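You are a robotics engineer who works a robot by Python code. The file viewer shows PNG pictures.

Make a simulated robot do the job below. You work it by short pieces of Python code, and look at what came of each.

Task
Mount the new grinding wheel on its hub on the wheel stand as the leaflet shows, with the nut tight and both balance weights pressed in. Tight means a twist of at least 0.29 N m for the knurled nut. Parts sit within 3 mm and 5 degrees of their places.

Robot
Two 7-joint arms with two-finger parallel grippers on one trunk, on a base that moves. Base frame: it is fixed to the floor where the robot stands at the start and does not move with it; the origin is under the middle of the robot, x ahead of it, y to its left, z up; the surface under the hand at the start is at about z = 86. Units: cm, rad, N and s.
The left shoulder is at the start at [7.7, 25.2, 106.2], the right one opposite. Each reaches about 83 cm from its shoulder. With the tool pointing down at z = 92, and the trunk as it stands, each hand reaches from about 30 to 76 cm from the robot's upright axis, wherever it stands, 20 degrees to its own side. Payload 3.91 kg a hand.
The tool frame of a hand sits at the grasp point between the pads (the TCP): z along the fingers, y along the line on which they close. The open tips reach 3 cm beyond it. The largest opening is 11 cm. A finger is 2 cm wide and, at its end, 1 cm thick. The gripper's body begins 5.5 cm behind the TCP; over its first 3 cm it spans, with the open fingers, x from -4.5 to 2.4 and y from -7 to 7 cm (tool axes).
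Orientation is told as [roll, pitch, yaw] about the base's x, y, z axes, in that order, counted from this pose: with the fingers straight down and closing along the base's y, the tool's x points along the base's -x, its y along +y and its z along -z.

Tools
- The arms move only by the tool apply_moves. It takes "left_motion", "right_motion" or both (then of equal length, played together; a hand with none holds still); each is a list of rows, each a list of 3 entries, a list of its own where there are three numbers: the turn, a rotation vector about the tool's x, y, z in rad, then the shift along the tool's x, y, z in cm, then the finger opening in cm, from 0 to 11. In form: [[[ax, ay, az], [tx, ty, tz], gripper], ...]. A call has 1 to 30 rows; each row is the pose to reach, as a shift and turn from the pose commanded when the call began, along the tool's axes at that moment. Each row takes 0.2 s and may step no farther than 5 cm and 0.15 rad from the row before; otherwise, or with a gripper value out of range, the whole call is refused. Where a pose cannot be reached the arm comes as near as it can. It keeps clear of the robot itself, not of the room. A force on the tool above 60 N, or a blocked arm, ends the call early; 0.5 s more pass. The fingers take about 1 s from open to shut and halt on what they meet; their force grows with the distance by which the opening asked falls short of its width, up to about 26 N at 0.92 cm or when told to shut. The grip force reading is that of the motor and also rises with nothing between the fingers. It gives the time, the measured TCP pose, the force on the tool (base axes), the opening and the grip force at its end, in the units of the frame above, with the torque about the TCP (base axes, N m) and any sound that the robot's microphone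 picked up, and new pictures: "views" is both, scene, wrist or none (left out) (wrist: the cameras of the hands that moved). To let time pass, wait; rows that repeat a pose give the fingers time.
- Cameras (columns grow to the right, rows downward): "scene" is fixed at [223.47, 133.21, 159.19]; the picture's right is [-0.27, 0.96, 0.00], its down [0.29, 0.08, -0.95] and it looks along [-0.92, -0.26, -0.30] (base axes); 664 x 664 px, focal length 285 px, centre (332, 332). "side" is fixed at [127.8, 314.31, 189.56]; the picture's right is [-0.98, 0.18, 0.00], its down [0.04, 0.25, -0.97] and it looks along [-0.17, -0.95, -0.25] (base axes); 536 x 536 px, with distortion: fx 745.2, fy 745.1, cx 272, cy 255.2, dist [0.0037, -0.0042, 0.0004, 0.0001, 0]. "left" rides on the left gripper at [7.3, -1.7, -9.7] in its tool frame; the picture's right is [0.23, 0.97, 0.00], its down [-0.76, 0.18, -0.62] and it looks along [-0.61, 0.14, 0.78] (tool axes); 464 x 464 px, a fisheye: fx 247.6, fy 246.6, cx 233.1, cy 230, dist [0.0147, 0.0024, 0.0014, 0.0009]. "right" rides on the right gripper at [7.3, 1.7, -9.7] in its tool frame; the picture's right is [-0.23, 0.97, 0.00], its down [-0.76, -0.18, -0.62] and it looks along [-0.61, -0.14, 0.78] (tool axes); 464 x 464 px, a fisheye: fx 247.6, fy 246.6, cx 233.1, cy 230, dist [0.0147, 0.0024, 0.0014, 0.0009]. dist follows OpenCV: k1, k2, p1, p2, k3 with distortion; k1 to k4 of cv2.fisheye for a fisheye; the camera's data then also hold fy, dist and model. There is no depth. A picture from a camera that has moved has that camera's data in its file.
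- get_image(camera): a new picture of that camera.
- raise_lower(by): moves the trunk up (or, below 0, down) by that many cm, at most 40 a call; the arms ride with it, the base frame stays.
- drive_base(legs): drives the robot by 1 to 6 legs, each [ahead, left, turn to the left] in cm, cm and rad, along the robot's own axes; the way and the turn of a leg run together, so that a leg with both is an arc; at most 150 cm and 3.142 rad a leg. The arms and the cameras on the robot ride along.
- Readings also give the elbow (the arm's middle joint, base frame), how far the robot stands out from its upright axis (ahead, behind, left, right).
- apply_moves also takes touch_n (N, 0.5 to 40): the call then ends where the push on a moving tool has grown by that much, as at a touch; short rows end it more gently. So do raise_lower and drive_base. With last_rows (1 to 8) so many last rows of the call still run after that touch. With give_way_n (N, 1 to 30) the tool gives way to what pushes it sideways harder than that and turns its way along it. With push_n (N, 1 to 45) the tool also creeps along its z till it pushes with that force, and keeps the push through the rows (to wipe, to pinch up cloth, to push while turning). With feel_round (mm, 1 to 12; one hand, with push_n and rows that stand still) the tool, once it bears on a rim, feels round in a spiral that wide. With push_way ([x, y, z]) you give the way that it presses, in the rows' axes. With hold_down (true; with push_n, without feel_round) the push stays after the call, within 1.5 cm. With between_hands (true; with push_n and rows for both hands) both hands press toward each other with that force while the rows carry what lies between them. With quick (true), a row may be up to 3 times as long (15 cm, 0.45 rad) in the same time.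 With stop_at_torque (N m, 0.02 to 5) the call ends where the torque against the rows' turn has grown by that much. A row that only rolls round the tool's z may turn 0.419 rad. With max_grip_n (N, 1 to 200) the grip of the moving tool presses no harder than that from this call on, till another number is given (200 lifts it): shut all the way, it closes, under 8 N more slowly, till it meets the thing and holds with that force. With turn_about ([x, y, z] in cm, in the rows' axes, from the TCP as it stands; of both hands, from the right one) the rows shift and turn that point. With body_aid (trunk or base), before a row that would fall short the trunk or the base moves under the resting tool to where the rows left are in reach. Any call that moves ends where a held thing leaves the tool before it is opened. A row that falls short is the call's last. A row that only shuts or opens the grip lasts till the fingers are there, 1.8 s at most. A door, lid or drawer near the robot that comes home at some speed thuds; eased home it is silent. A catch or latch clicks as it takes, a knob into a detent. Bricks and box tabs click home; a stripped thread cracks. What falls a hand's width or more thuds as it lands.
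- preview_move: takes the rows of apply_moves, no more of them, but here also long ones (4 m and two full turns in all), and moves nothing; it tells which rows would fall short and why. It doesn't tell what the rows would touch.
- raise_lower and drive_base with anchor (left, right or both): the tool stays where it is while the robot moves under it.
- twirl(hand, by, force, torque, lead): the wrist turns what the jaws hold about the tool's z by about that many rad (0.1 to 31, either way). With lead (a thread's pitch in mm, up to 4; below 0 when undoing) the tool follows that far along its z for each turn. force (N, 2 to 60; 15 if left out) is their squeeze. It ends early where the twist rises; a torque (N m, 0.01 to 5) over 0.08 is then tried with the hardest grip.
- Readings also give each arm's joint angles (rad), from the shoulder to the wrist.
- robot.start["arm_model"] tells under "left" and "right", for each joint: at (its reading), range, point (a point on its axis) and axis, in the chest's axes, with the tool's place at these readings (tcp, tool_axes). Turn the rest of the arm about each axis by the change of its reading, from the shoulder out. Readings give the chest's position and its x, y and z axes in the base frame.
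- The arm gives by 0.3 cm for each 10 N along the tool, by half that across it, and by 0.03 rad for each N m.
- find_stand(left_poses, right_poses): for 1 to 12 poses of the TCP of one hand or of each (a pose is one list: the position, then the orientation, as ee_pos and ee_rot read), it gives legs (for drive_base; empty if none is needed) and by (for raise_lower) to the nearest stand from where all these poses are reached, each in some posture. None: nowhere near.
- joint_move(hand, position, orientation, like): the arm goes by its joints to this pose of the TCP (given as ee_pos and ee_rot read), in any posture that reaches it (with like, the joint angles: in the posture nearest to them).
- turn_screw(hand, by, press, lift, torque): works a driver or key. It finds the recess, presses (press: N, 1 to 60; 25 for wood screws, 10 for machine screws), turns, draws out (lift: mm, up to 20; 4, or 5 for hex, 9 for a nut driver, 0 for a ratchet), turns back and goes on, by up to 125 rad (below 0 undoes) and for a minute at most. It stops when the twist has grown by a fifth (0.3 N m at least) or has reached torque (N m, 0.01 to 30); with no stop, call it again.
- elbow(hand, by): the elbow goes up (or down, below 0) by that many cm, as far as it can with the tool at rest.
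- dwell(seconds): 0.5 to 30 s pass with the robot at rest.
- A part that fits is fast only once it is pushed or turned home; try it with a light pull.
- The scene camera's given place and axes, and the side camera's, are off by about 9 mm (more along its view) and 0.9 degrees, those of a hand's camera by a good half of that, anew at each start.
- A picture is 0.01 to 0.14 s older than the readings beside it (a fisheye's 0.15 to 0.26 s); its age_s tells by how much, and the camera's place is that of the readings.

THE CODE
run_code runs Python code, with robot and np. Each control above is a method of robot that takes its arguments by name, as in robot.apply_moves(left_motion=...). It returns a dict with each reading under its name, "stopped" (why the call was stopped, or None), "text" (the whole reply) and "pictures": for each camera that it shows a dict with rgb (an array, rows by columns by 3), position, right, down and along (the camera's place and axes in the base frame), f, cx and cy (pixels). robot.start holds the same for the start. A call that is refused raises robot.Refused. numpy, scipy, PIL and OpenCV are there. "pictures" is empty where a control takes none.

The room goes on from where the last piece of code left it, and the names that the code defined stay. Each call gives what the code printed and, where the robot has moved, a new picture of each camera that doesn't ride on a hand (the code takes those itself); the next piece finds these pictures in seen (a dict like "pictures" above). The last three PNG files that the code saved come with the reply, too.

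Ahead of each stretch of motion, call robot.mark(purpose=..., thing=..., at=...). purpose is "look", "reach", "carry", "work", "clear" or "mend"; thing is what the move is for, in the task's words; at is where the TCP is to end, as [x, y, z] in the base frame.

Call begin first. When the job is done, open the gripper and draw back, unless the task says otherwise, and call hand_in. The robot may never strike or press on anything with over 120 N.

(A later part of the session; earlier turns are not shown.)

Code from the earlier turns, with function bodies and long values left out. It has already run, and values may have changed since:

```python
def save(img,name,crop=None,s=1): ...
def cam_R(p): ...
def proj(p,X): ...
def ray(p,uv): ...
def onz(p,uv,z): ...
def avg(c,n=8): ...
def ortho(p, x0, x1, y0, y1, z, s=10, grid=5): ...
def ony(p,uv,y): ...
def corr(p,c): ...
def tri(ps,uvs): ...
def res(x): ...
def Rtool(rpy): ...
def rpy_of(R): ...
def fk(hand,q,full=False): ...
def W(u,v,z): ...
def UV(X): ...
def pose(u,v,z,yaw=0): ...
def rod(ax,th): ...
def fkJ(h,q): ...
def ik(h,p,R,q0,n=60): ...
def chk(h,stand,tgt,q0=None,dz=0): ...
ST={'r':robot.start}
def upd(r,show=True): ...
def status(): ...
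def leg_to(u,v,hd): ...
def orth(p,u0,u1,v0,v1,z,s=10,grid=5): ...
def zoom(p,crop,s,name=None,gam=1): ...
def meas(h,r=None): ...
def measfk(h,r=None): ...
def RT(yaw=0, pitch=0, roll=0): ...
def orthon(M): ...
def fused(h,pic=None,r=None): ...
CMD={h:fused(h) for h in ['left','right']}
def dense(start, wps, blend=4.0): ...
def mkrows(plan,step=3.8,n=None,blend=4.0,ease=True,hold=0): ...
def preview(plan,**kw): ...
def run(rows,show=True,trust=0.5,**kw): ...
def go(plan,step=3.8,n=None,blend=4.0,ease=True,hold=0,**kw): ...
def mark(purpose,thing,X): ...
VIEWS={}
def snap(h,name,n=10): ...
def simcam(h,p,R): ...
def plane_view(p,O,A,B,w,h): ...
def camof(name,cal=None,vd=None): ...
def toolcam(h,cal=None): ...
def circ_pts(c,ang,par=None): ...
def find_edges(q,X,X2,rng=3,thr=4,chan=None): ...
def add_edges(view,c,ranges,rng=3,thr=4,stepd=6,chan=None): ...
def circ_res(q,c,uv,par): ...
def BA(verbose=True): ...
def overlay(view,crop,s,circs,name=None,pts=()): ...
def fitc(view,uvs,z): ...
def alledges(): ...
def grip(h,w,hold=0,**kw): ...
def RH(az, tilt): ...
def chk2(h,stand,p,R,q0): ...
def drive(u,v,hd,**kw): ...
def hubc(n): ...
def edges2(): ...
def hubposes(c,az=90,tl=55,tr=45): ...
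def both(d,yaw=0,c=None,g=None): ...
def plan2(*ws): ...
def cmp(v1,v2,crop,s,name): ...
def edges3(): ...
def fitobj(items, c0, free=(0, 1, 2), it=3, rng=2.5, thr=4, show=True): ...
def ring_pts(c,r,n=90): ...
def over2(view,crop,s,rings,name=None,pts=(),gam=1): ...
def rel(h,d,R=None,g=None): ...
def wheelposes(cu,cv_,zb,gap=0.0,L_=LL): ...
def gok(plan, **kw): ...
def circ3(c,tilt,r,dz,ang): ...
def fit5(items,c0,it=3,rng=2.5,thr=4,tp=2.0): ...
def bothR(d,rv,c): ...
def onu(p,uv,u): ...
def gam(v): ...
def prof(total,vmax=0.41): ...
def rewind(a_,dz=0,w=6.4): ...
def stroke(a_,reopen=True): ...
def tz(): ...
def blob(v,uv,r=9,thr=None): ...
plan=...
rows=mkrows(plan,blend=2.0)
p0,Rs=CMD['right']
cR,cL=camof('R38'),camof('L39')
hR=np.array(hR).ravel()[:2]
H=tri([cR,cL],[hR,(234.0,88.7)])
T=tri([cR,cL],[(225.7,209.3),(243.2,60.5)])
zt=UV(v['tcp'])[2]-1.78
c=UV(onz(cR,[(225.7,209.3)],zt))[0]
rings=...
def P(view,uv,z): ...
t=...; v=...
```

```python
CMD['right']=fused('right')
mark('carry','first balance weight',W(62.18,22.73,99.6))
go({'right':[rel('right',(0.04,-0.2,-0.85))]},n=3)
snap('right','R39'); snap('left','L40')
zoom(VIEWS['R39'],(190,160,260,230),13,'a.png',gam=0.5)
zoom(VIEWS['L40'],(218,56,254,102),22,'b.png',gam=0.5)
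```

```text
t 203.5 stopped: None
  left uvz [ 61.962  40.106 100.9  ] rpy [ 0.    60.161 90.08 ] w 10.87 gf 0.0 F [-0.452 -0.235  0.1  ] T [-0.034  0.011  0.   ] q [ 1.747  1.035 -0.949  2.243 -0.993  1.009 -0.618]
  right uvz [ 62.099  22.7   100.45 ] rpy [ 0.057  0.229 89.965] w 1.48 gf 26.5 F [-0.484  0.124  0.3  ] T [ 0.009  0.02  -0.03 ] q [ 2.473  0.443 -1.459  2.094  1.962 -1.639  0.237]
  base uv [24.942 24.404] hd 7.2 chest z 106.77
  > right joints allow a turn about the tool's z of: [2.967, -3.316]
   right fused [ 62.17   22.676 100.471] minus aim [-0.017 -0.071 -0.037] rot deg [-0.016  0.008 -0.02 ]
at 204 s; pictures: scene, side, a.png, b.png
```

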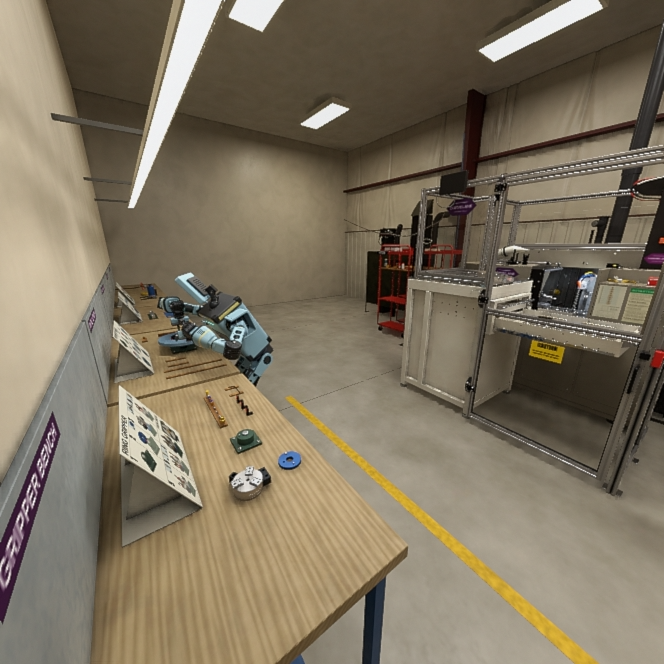

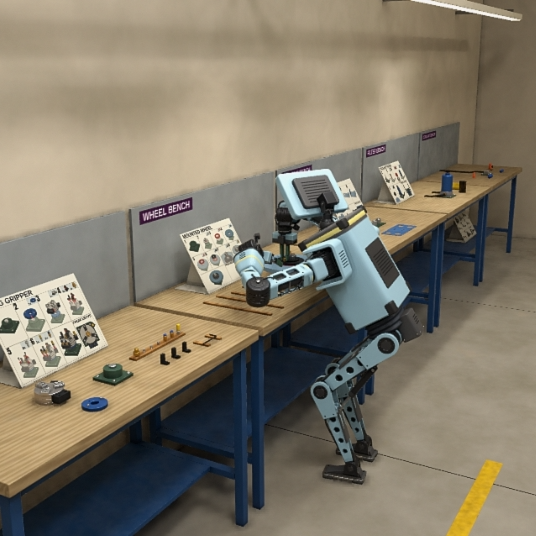

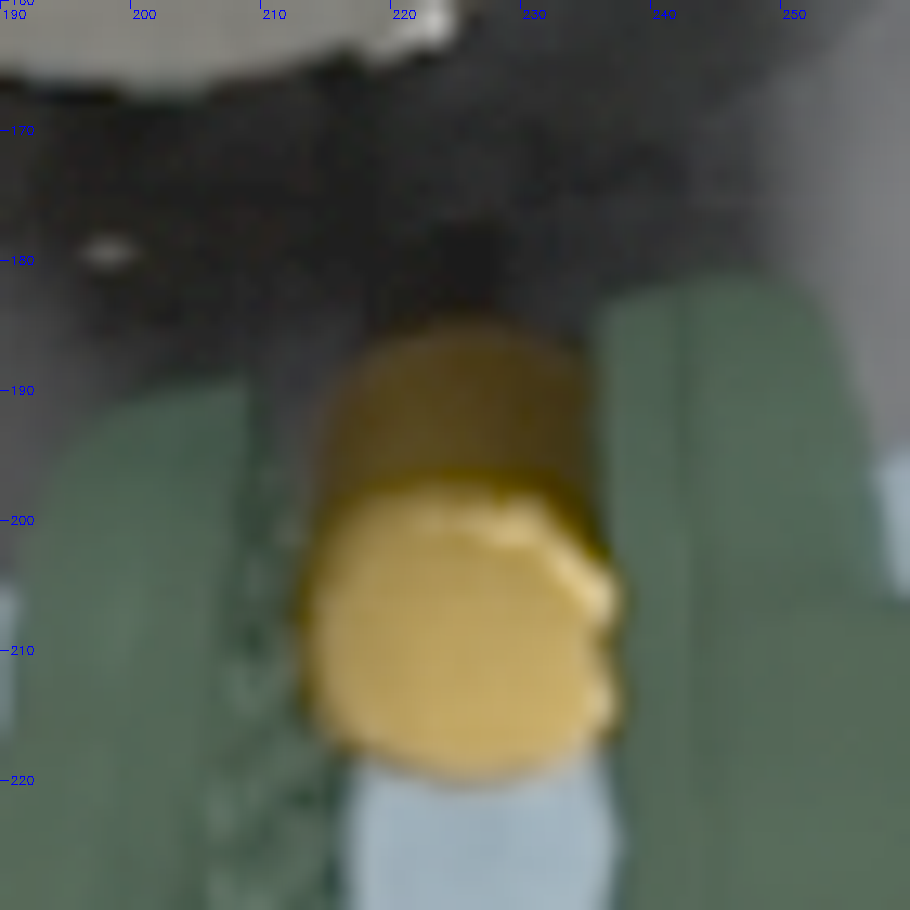

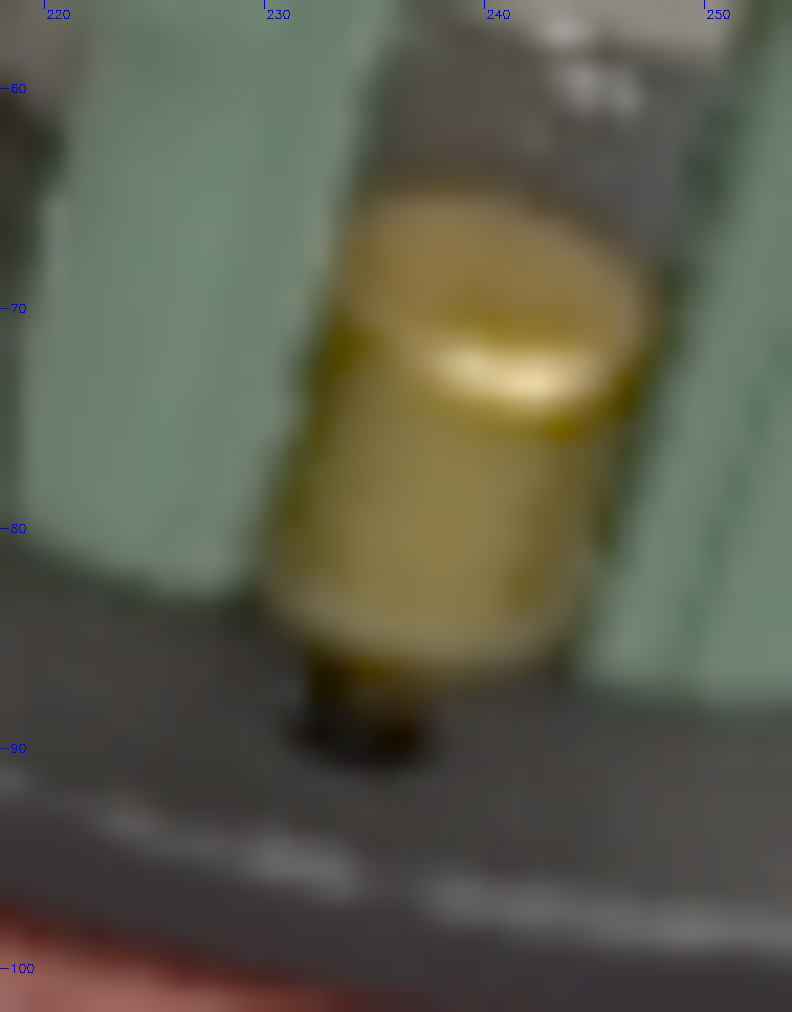

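```python
CMD['right']=fused('right')
mark('work','first balance weight',W(62.17,22.68,99.6))
go({'right':[rel('right',(0.02,0,-1.1))]},n=7,ease=False,touch_n=7)
print(ST['r']['text'])
snap('right','R40'); snap('left','L41')
zoom(VIEWS['R40'],(190,160,260,230),13,'a.png',gam=0.5)
zoom(VIEWS['L41'],(218,56,254,102),22,'b.png',gam=0.5)
```

```text
t 205.3 stopped: None
  left uvz [ 61.933  40.159 100.9  ] rpy [ 0.    60.161 90.08 ] w 10.87 gf 0.1 F [0.359 0.032 1.2  ] T [ 0.034 -0.011 -0.02 ] q [ 1.747  1.035 -0.949  2.243 -0.993  1.009 -0.618]
  right uvz [62.131 22.804 99.64 ] rpy [-0.115 -0.115 90.022] w 1.47 gf 25.9 F [-1.964  4.837  1.4  ] T [ 0.097 -0.025 -0.01 ] q [ 2.457  0.445 -1.47   2.108  1.939 -1.623  0.243]
  base uv [24.942 24.404] hd 7.2 chest z 106.77
  > right joints allow a turn about the tool's z of: [2.967, -3.316]
  > heard: snap
   right fused [62.176 22.813 99.593] minus aim [-0.015  0.137  0.222] rot deg [ 0.282 -0.121  0.017]
t: 205.3
left_ee_pos: [73.43, -7.51, 100.9]
left_ee_rot: [0.0, 1.05, 0.895]
left_wrist_force: [0.3, -0.2, 1.2]
left_wrist_torque: [0.02, -0.03, -0.02]
left_grip_width: 10.87
left_grip_force: 0.1
left_joint angles: [1.747, 1.035, -0.949, 2.243, -0.993, 1.009, -0.618]
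left_elbow: [84.66, 34.48, 99.99]
right_ee_pos: [62.71, -21.16, 99.64]
right_ee_rot: [-0.002, -0.002, 0.894]
right_wrist_force: [1.5, 5.0, 1.4]
right_wrist_torque: [0.06, -0.08, -0.01]
right_grip_width: 1.47
right_grip_force: 25.9
right_joint angles: [2.457, 0.445, -1.47, 2.108, 1.939, -1.623, 0.243]
right_elbow: [47.37, -47.94, 115.6]
right joints allow a turn about the tool's z of: [2.967, -3.316]
trunk travel left (down, up): [-31.9, 19.5]
robot x, y, heading: [34.73, 3.39, -0.551]
stands out: [46.3, 31.3, 60.1, 42.9]
chest position: [39.83, -0.05, 106.77]
chest axes: [[0.7185, -0.4411, -0.5378], [0.5229, 0.8524, -0.0006], [0.4587, -0.2808, 0.8431]]
heard: snap
at 205 s; pictures: scene, side, a.png, b.png
```

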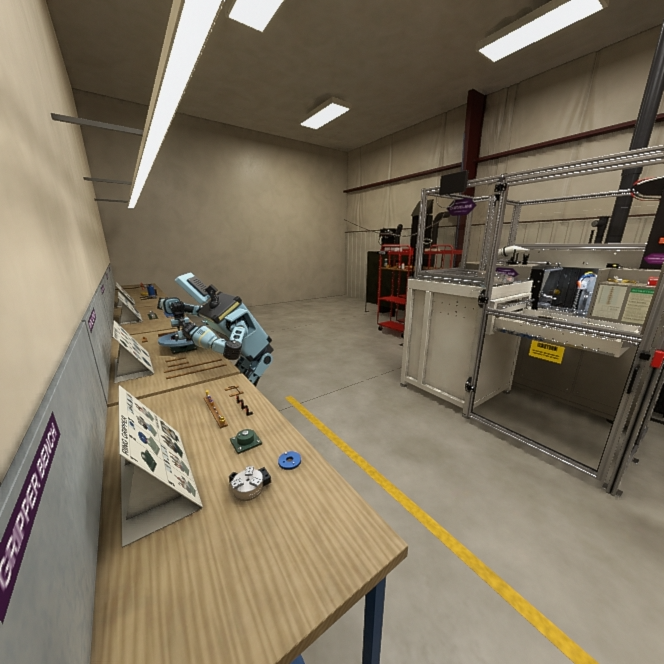

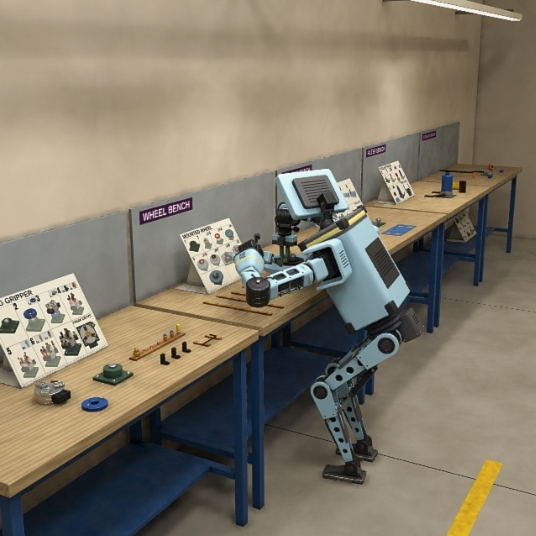

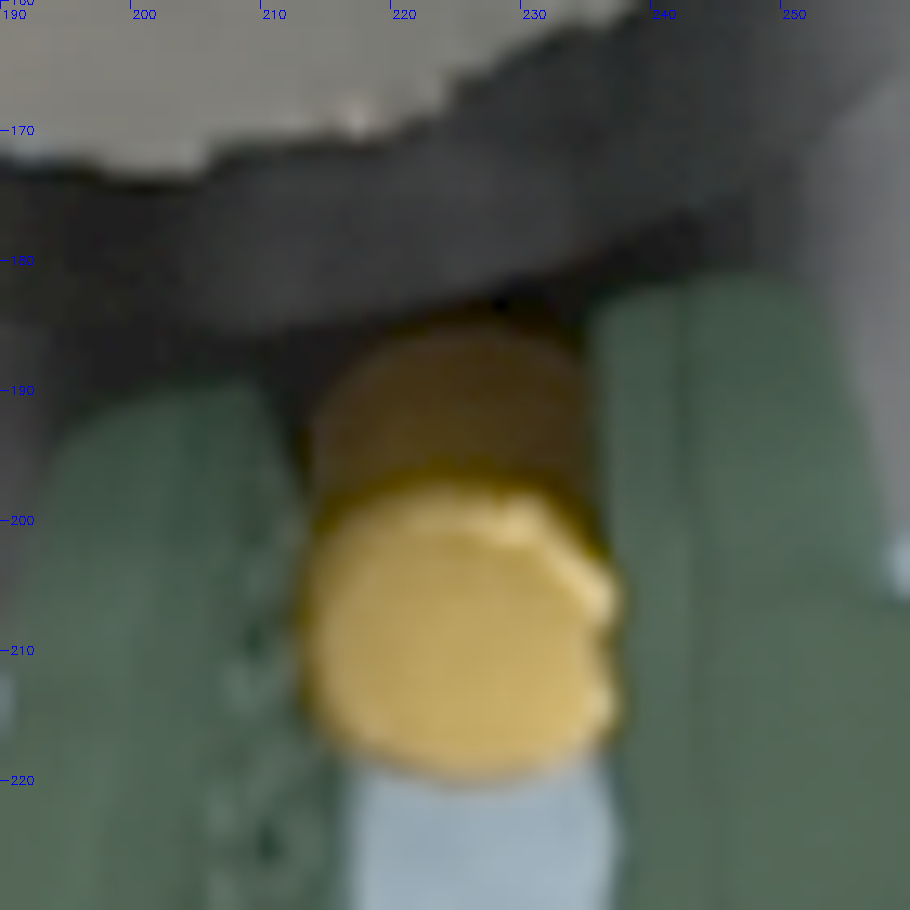

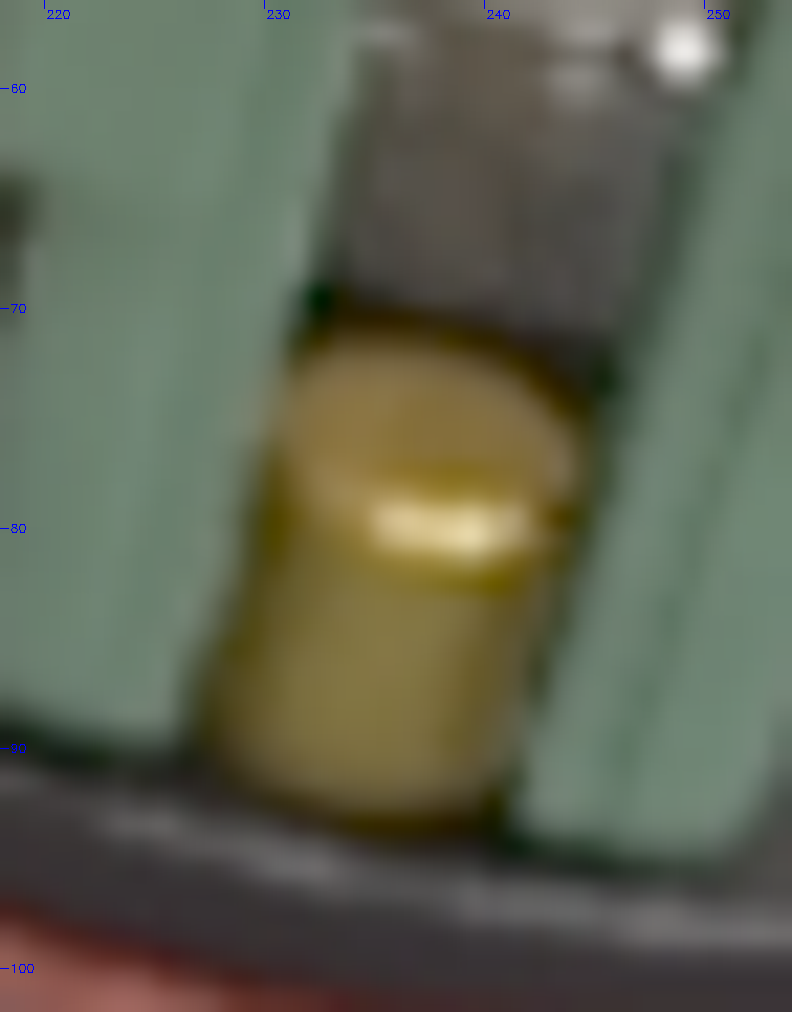

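```python
go({'right':[rel('right',(-0.02,0.06,-0.32))]},n=2,ease=False,hold=2,touch_n=12)
snap('left','L42',n=6)
go({'right':[rel('right',(0,0,0.5))]},n=3,ease=False,hold=2)
snap('left','L43',n=6); snap('right','R41',n=6)
cmp('L42','L43',(218,56,254,102),14,'a.png')
zoom(VIEWS['R41'],(190,160,260,230),13,'b.png',gam=0.5)
```

```text
t 206.3 stopped: None
  left uvz [ 61.869  40.03  100.89 ] rpy [ 0.    60.161 90.08 ] w 10.87 gf 0.1 F [-0.171 -0.266 -0.2  ] T [ 0.023  0.019 -0.02 ] q [ 1.747  1.035 -0.951  2.243 -0.993  1.009 -0.618]
  right uvz [62.131 22.804 99.64 ] rpy [-0.115 -0.115 89.908] w 1.47 gf 25.3 F [-2.604  4.835 11.5  ] T [ 0.025  0.033 -0.03 ] q [ 2.456  0.445 -1.468  2.107  1.937 -1.625  0.241]
  base uv [24.942 24.404] hd 7.2 chest z 106.78
  > right joints allow a turn about the tool's z of: [2.967, -3.316]
   right fused [62.165 22.852 99.613] minus aim [0.002 0.048 0.452] rot deg [ 0.167 -0.107 -0.008]
t 207.4 stopped: None
  left uvz [ 61.917  40.018 100.89 ] rpy [ 0.    60.161 90.08 ] w 10.87 gf 0.0 F [ 0.468  0.376 -0.2  ] T [-0.051 -0.016 -0.02 ] q [ 1.747  1.035 -0.949  2.243 -0.991  1.009 -0.616]
  right uvz [62.131 22.804 99.64 ] rpy [-0.115  0.    89.908] w 1.47 gf 26.2 F [-0.865  2.512  2.   ] T [0.058 0.008 0.02 ] q [ 2.456  0.443 -1.468  2.107  1.939 -1.625  0.244]
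  base uv [24.942 24.404] hd 7.2 chest z 106.77
  > right joints allow a turn about the tool's z of: [2.967, -3.316]
   right fused [62.157 22.861 99.598] minus aim [-0.007  0.033 -0.289] rot deg [ 0.014 -0.004 -0.023]
at 207 s; pictures: scene, side, a.png, b.png
```

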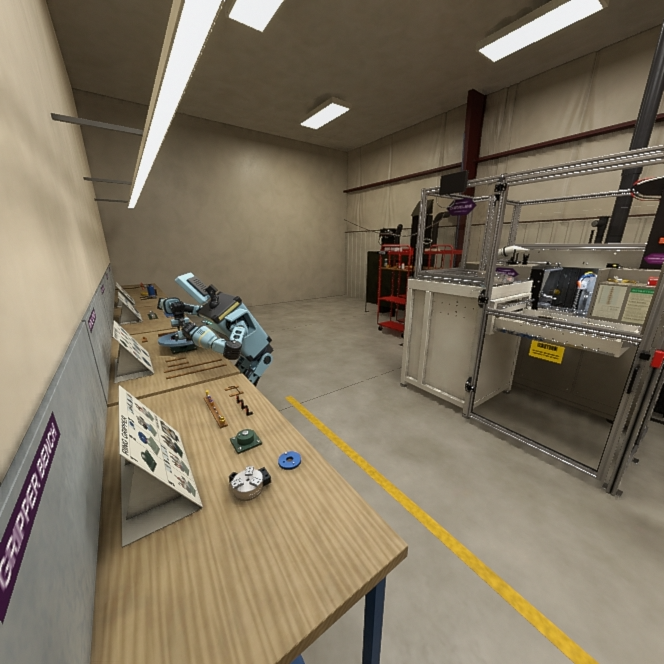

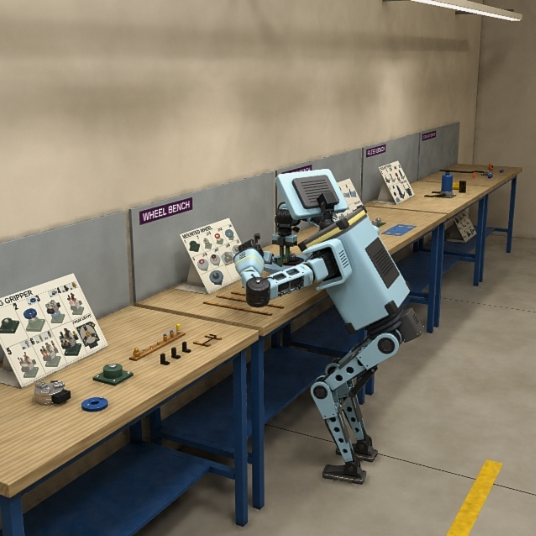

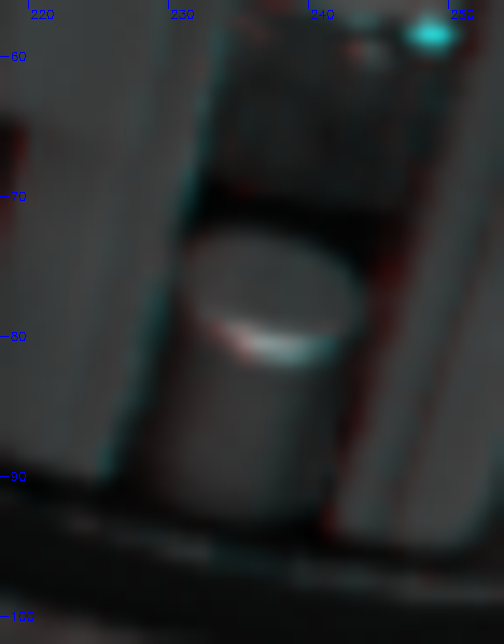

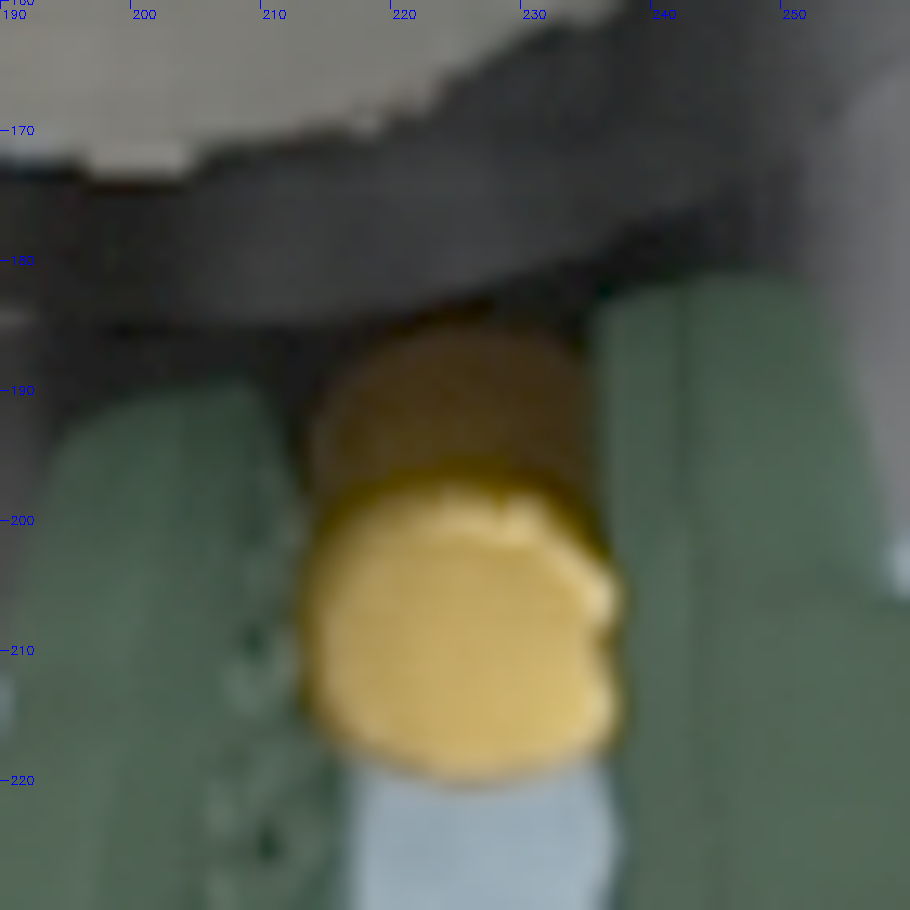

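```python
go({'right':[rel('right',(0,0.04,0.3))]},n=2,ease=False,hold=2)
snap('left','L44',n=6)
cmp('L42','L44',(218,56,254,102),14,'a.png')
print(ST['r']['text'])
```

```text
t 208.3 stopped: None
  left uvz [ 62.01   39.951 100.91 ] rpy [ 0.    60.161 90.08 ] w 10.87 gf 0.0 F [-0.063  0.078  0.3  ] T [0.005 0.042 0.02 ] q [ 1.749  1.035 -0.949  2.243 -0.991  1.009 -0.616]
  right uvz [62.139 22.81  99.64 ] rpy [ 0.115  0.229 90.137] w 1.47 gf 26.4 F [-3.779 -0.087 -7.   ] T [ 0.095 -0.039  0.02 ] q [ 2.456  0.44  -1.468  2.101  1.941 -1.628  0.241]
  base uv [24.942 24.404] hd 7.2 chest z 106.86
  > right joints allow a turn about the tool's z of: [2.967, -3.316]
   right fused [62.224 22.832 99.606] minus aim [ 0.064 -0.053 -0.437] rot deg [-0.201  0.183  0.135]
t: 208.3
left_ee_pos: [73.36, -7.72, 100.91]
left_ee_rot: [0.0, 1.05, 0.895]
left_wrist_force: [0.0, 0.1, 0.3]
left_mean force: [0.35, -0.05, -0.15]
left_wrist_torque: [0.03, 0.03, 0.02]
left_grip_width: 10.87
left_grip_force: 0.0
left_joint angles: [1.749, 1.035, -0.949, 2.243, -0.991, 1.009, -0.616]
left_elbow: [84.66, 34.48, 99.99]
right_ee_pos: [62.72, -21.16, 99.64]
right_ee_rot: [0.002, 0.004, 0.896]
right_wrist_force: [-3.0, 2.3, -7.0]
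right_mean force: [-3.1, 2.66, -7.56]
right_wrist_torque: [0.05, -0.09, 0.02]
right_grip_width: 1.47
right_grip_force: 26.4
right_joint angles: [2.456, 0.44, -1.468, 2.101, 1.941, -1.628, 0.241]
right_elbow: [47.43, -47.9, 115.82]
right joints allow a turn about the tool's z of: [2.967, -3.316]
trunk travel left (down, up): [-31.9, 19.5]
robot x, y, heading: [34.73, 3.39, -0.551]
stands out: [46.3, 31.3, 60.0, 42.8]
chest position: [39.88, -0.09, 106.86]
chest axes: [[0.7185, -0.4409, -0.5379], [0.5231, 0.8523, 0.0], [0.4584, -0.2813, 0.843]]
at 208 s; pictures: scene, side, a.png
```

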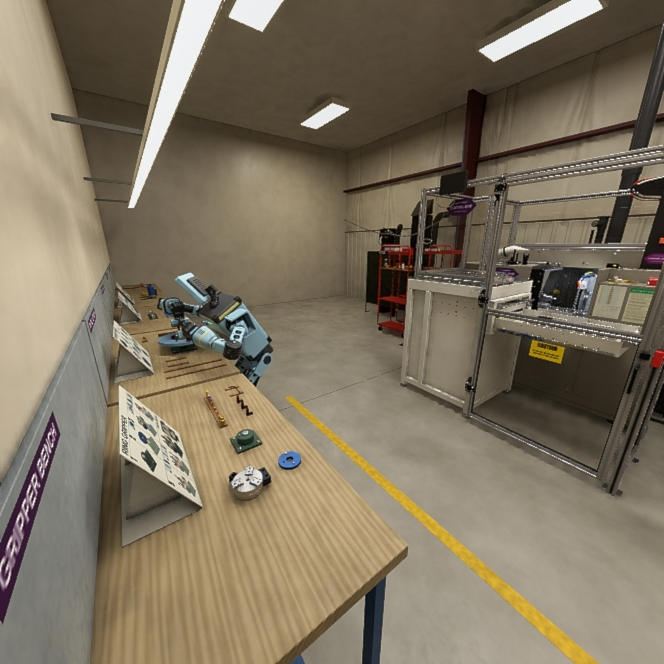

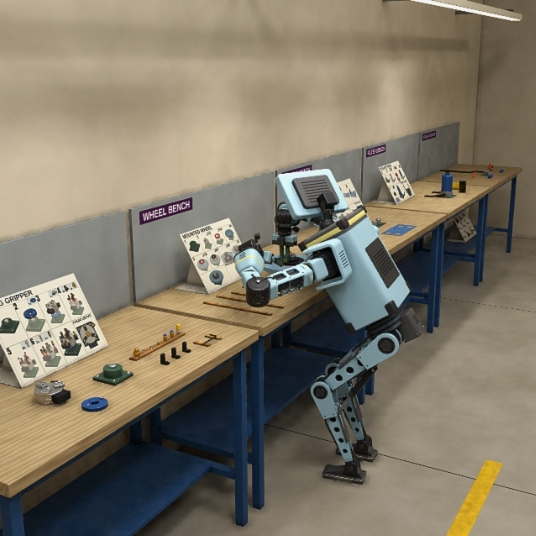

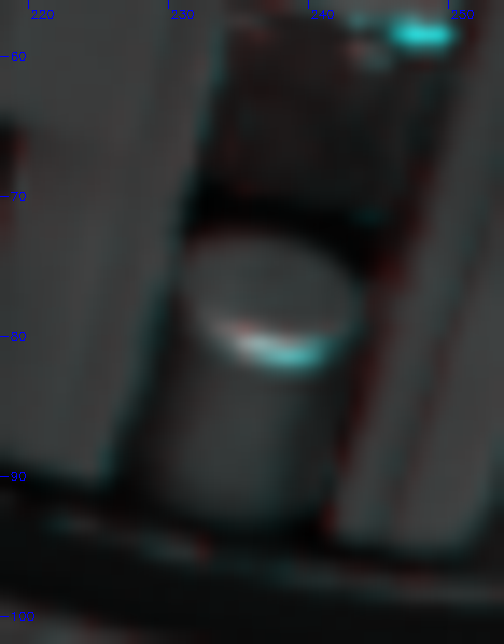

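```python
mark('clear','first balance weight',CMD['right'][0])
grip('right',3.2)
CMD['right']=fused('right')
mark('reach','second balance weight',W(83.97,-24.42,92.6))
plan={'right':[rel('right',(0,0,4.2),g=3.2),(W(70,6,103.2),RT(90,0),3.2),(W(83.97,-24.42,96.0),RT(90,0),3.2),(W(83.97,-24.42,92.6),RT(90,0),3.2)]}
rows=mkrows(plan,blend=2.0)
p0,Rs=CMD['right']
print([tuple(float(x) for x in np.round(UV(p0+Rs@np.array(r_[1])),1)) for r_ in rows['right_motion']])
t=robot.preview_move(**rows)['text'];print(t)
assert 'every row' in t
run(rows)
snap('right','R42'); snap('left','L45')
over2('R42',(160,120,280,240),8,[((83.95,-24.4,88.55),0.78),((83.95,-24.4,86.97),0.78)],'a.png')
zoom(VIEWS['L45'],(170,20,310,120),7,'b.png',gam=0.6)
```

```text
t 209.3 stopped: None
  left uvz [ 62.025  39.964 100.89 ] rpy [ 0.    60.161 90.08 ] w 10.87 gf 0.1 F [-0.327 -0.391 -0.2  ] T [ 0.006 -0.008 -0.02 ] q [ 1.747  1.035 -0.949  2.243 -0.993  1.009 -0.618]
  right uvz [62.139 22.81  99.65 ] rpy [ 0.115  0.229 90.137] w 3.15 gf 0.0 F [-0.64  -0.002 -0.2  ] T [ 0.009  0.02  -0.03 ] q [ 2.454  0.44  -1.466  2.103  1.941 -1.63   0.244]
  base uv [24.942 24.404] hd 7.2 chest z 106.86
  > right joints allow a turn about the tool's z of: [2.967, -3.316]
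   right fused [62.205 22.825 99.602] minus aim [ 0.013 -0.033 -0.223] rot deg [-0.119  0.084  0.044]
[(62.2, 22.8, 101.2), (62.8, 21.6, 103.7), (64.3, 18.3, 103.6), (65.8, 15.0, 103.5), (67.3, 11.7, 103.4), (68.9, 8.5, 103.3), (70.4, 5.2, 103.0), (71.9, 1.9, 102.2), (73.3, -1.3, 101.5), (74.8, -4.5, 100.7), (76.3, -7.8, 99.9), (77.8, -11.0, 99.2), (79.3, -14.2, 98.4), (80.8, -17.4, 97.7), (82.2, -20.7, 96.9), (83.7, -23.8, 95.9), (84.0, -24.4, 93.7), (84.0, -24.4, 92.6)]
every row is in reach
t 213.3 stopped: None
  left uvz [ 62.024  39.95  100.9  ] rpy [ 0.    60.161 90.08 ] w 10.87 gf 0.1 F [ 0.374  0.173 -0.8  ] T [-0.005 -0.042  0.02 ] q [ 1.747  1.035 -0.951  2.243 -0.993  1.009 -0.618]
  right uvz [ 83.957 -24.626  92.73 ] rpy [ 0.     0.    89.736] w 3.15 gf 0.0 F [-0.391  0.327 -0.5  ] T [-0.011  0.03  -0.01 ] q [ 2.22   1.227 -1.496  1.312  1.559 -1.724 -1.356]
  base uv [24.942 24.404] hd 7.2 chest z 106.91
  > right joints allow a turn about the tool's z of: [4.363, -1.571]
   right fused [ 83.983 -24.71   92.797] minus aim [ 0.013 -0.29   0.197] rot deg [-0.013  0.004 -0.205]
at 213 s; pictures: scene, side, a.png, b.png
```

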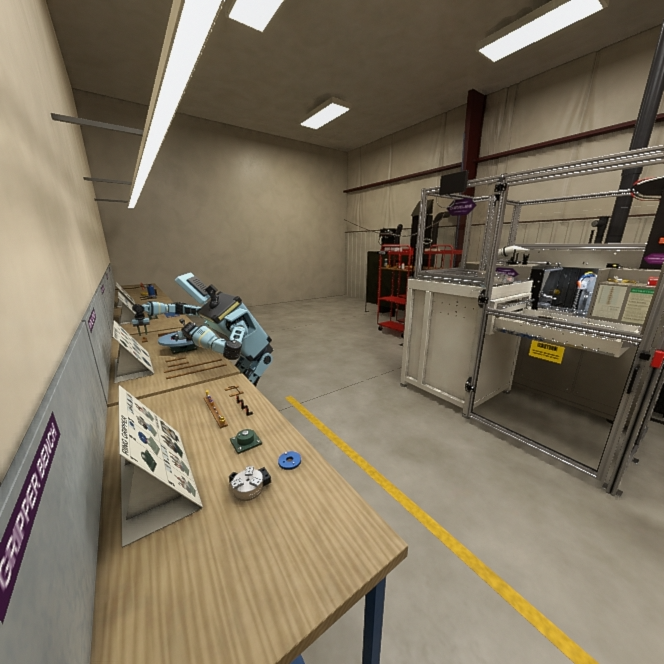

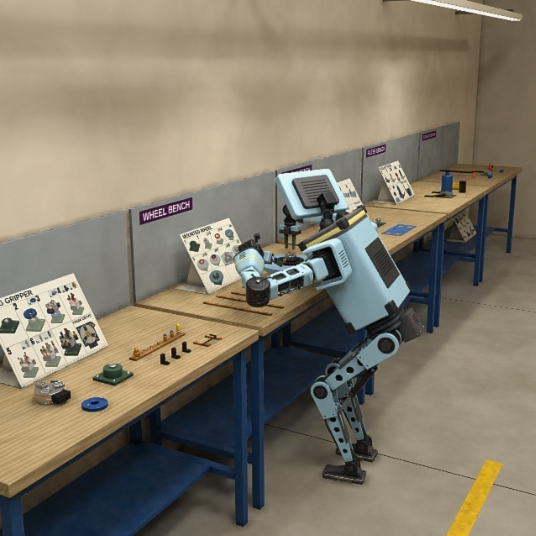

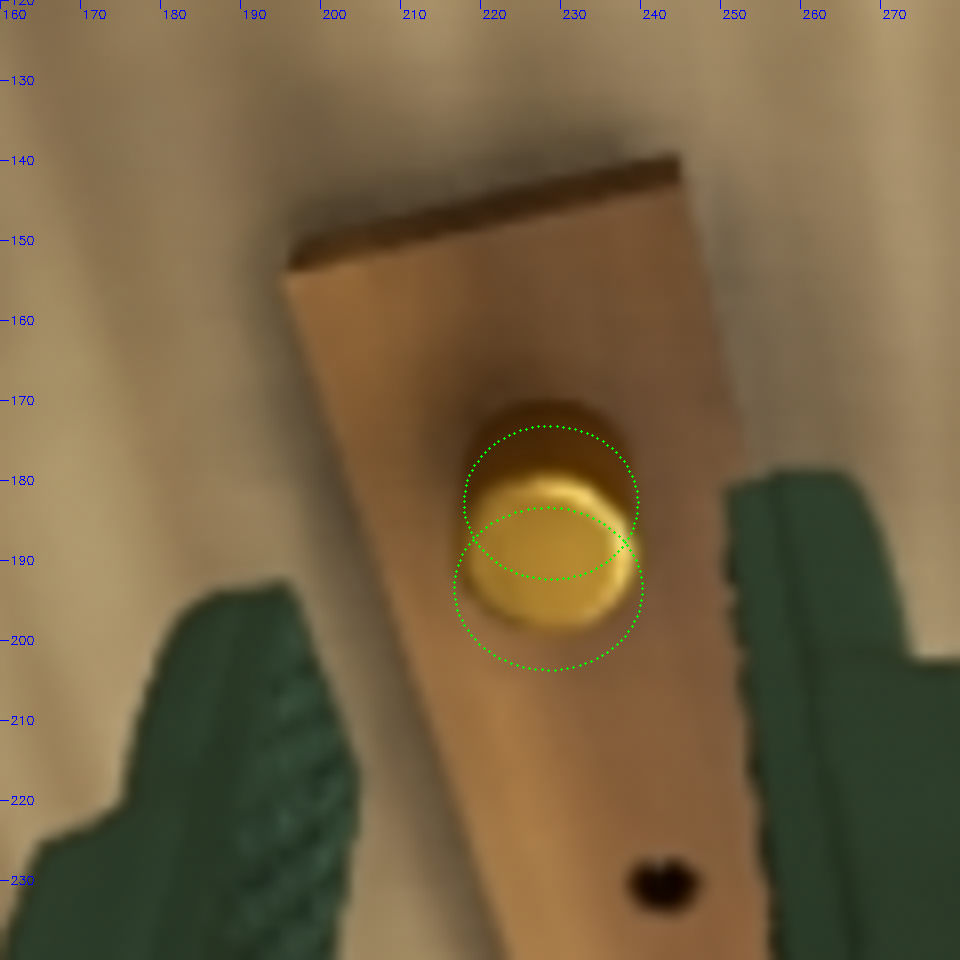

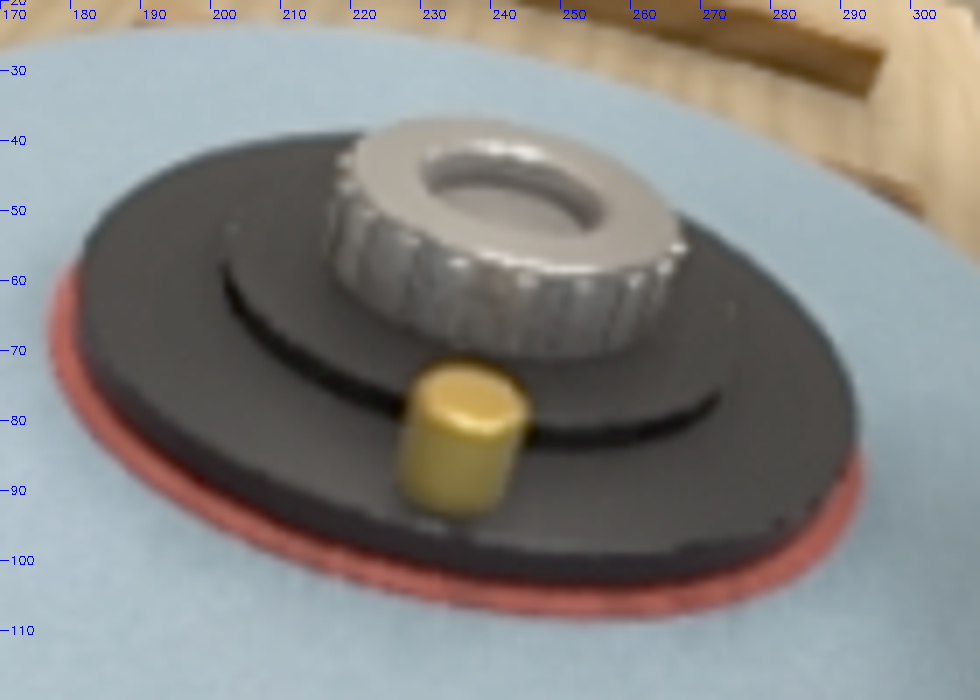

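```python
print(UV(VIEWS['R42']['tcp']))
for z in (88.3,88.4,88.55,88.7):
    a=P('R42',(228.5,189.2),z);b=P('R42',(243,230.6),z-1.58);c=P('R42',(196,154.3),z-1.58);d=P('R42',(245.3,142.8),z-1.58)
    print(z,a,b,b[1]-a[1],c,d,np.linalg.norm(c-d))
snap('right','R42b')
cmp('R42','R42b',(160,120,280,240),6,'a.png')
print(UV(VIEWS['R42b']['tcp']))
r=robot.dwell(seconds=0.5) if False else None
```

```text
[ 83.983 -24.71   92.797]
88.3 [ 83.926 -24.659  88.3  ] [ 83.954 -19.77   86.72 ] 4.888910571834526 [ 85.655 -27.075  86.72 ] [ 82.189 -27.063  86.72 ] 3.4657940672824084
88.4 [ 83.911 -24.711  88.4  ] [ 83.941 -19.848  86.82 ] 4.863752650269788 [ 85.631 -27.107  86.82 ] [ 82.187 -27.095  86.82 ] 3.4443399824122487
88.55 [ 83.889 -24.79   88.55 ] [ 83.92  -19.964  86.97 ] 4.826015767922669 [ 85.595 -27.155  86.97 ] [ 82.182 -27.144  86.97 ] 3.4121588551070015
88.7 [ 83.866 -24.868  88.7  ] [ 83.9  -20.08  87.12] 4.7882788855755685 [ 85.558 -27.203  87.12 ] [ 82.178 -27.192  87.12 ] 3.3799777278017404
[ 83.983 -24.71   92.797]
at 213 s; pictures: a.png
```

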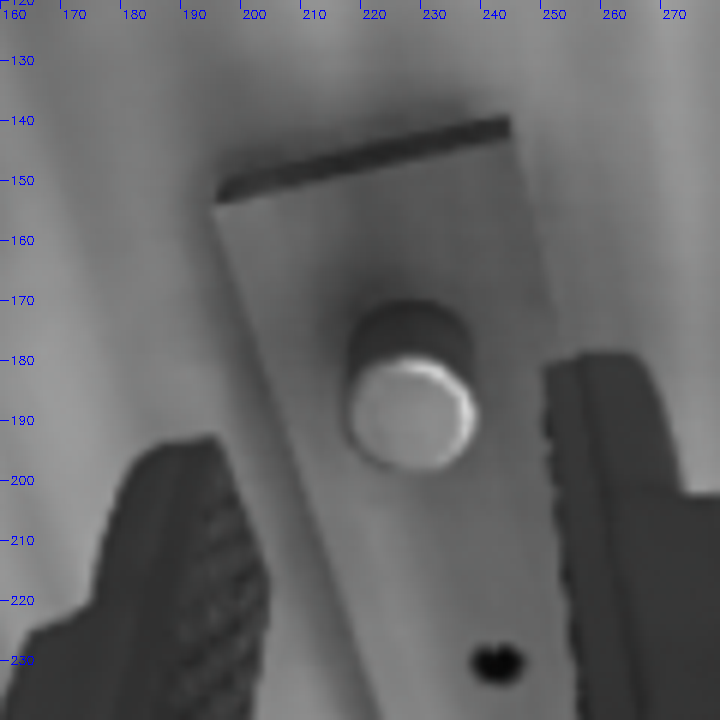

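```python
upd(robot.dwell(seconds=0.5))
snap('right','R43')
print(UV(VIEWS['R43']['tcp']), VIEWS['R43'].get('age_s'))
over2('R43',(160,120,280,240),8,[((83.95,-24.4,88.55),0.78),((83.95,-24.4,86.97),0.78),((83.97,-19.4,86.97),0.38)],'a.png')
```

```text
t 213.8 stopped: None
  left uvz [ 62.025  39.964 100.89 ] rpy [ 0.    60.161 90.08 ] w 10.87 gf 0.1 F [-0.532  0.342 -0.1  ] T [0.016 0.013 0.   ] q [ 1.747  1.035 -0.951  2.243 -0.993  1.009 -0.618]
  right uvz [ 83.976 -24.586  92.77 ] rpy [-0.115  0.    89.736] w 3.15 gf 0.1 F [0.468 0.376 0.3  ] T [-0.006  0.008 -0.01 ] q [ 2.22   1.227 -1.496  1.312  1.559 -1.724 -1.354]
  base uv [24.942 24.404] hd 7.2 chest z 106.91
[ 83.991 -24.682  92.83 ] 0.198
at 214 s; pictures: scene, side, a.png
```

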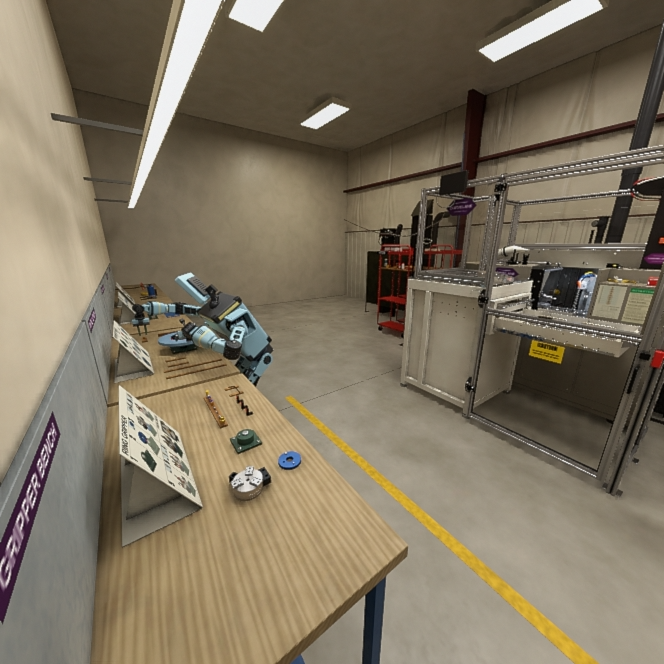

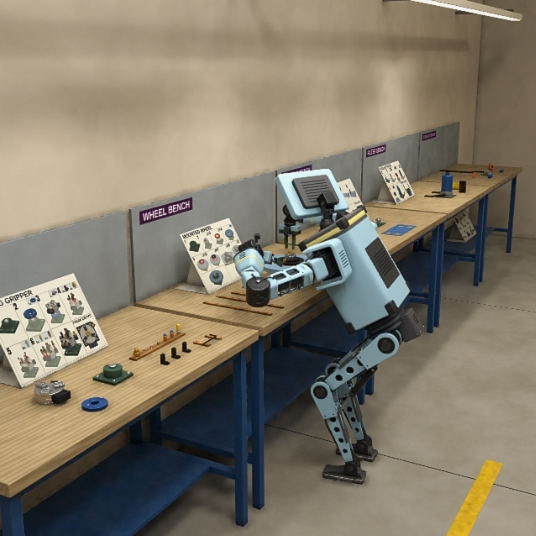

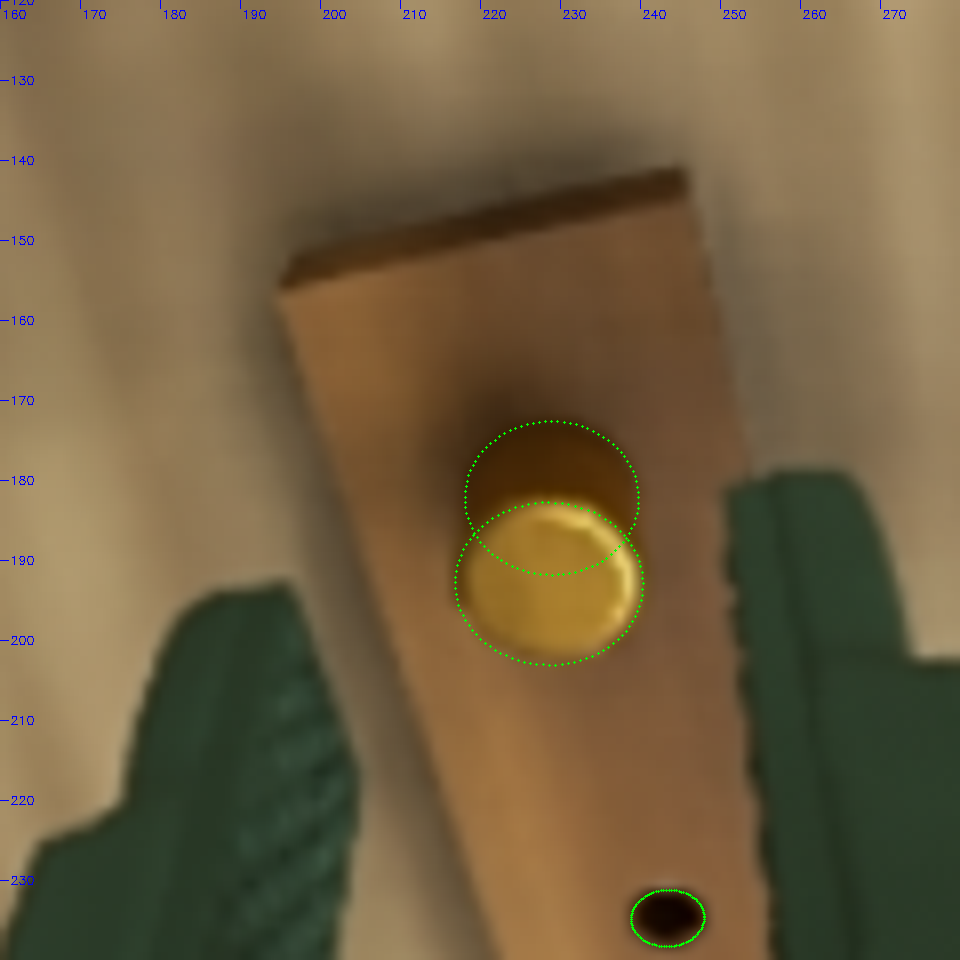

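```python
CMD['right']=fused('right')
c=P('R43',(228.2,192.5),88.55);print(c)
mark('reach','second balance weight',W(c[0],c[1],90.33))
go({'right':[(W(c[0],c[1],91.7),RT(90,0),3.0),(W(c[0],c[1],90.33),RT(90,0),2.6)]},n=4,blend=0.8)
grip('right',0,max_grip_n=200)
snap('right','R44')
over2('R44',(160,120,280,240),8,[((c[0],c[1],88.55),0.78),((c[0],c[1],86.97),0.78)],'a.png',pts=[VIEWS['R44']['tcp']+VIEWS['R44']['Rt'][:,2]*1.75])
```

```text
[ 83.987 -24.507  88.55 ]
t 214.9 stopped: None
  left uvz [ 62.025  39.964 100.89 ] rpy [ 0.    60.161 90.08 ] w 10.87 gf 0.1 F [ 0.327  0.391 -0.2  ] T [ 0.006 -0.008 -0.03 ] q [ 1.747  1.035 -0.951  2.243 -0.993  1.009 -0.618]
  right uvz [ 83.927 -24.317  90.31 ] rpy [-0.344 -0.286 89.793] w 2.67 gf 0.1 F [0.124 0.484 0.1  ] T [0.026 0.047 0.01 ] q [ 2.168  1.237 -1.499  1.337  1.56  -1.663 -1.342]
  base uv [24.942 24.404] hd 7.2 chest z 106.91
  > right joints allow a turn about the tool's z of: [4.189, -1.571]
   right fused [ 83.999 -24.313  90.42 ] minus aim [0.012 0.194 0.09 ] rot deg [ 0.213 -0.322 -0.16 ]
t 215.5 stopped: None
  left uvz [ 62.025  39.964 100.89 ] rpy [ 0.    60.161 90.08 ] w 10.87 gf 0.1 F [ 0.267 -0.811  0.4  ] T [-0.034  0.011 -0.02 ] q [ 1.747  1.035 -0.951  2.243 -0.993  1.009 -0.618]
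  right uvz [ 83.911 -24.458  90.29 ] rpy [-0.344 -0.286 89.793] w 1.46 gf 26.1 F [ 0.517 -0.483 -0.2  ] T [ 0.005 -0.022  0.02 ] q [ 2.168  1.241 -1.499  1.339  1.56  -1.663 -1.344]
  base uv [24.942 24.404] hd 7.2 chest z 106.91
  > right joints allow a turn about the tool's z of: [4.189, -1.571]
   right fused [ 83.922 -24.398  90.408] minus aim [-0.071  0.012  0.034] rot deg [ 0.133 -0.159 -0.092]
at 216 s; pictures: scene, side, a.png
```

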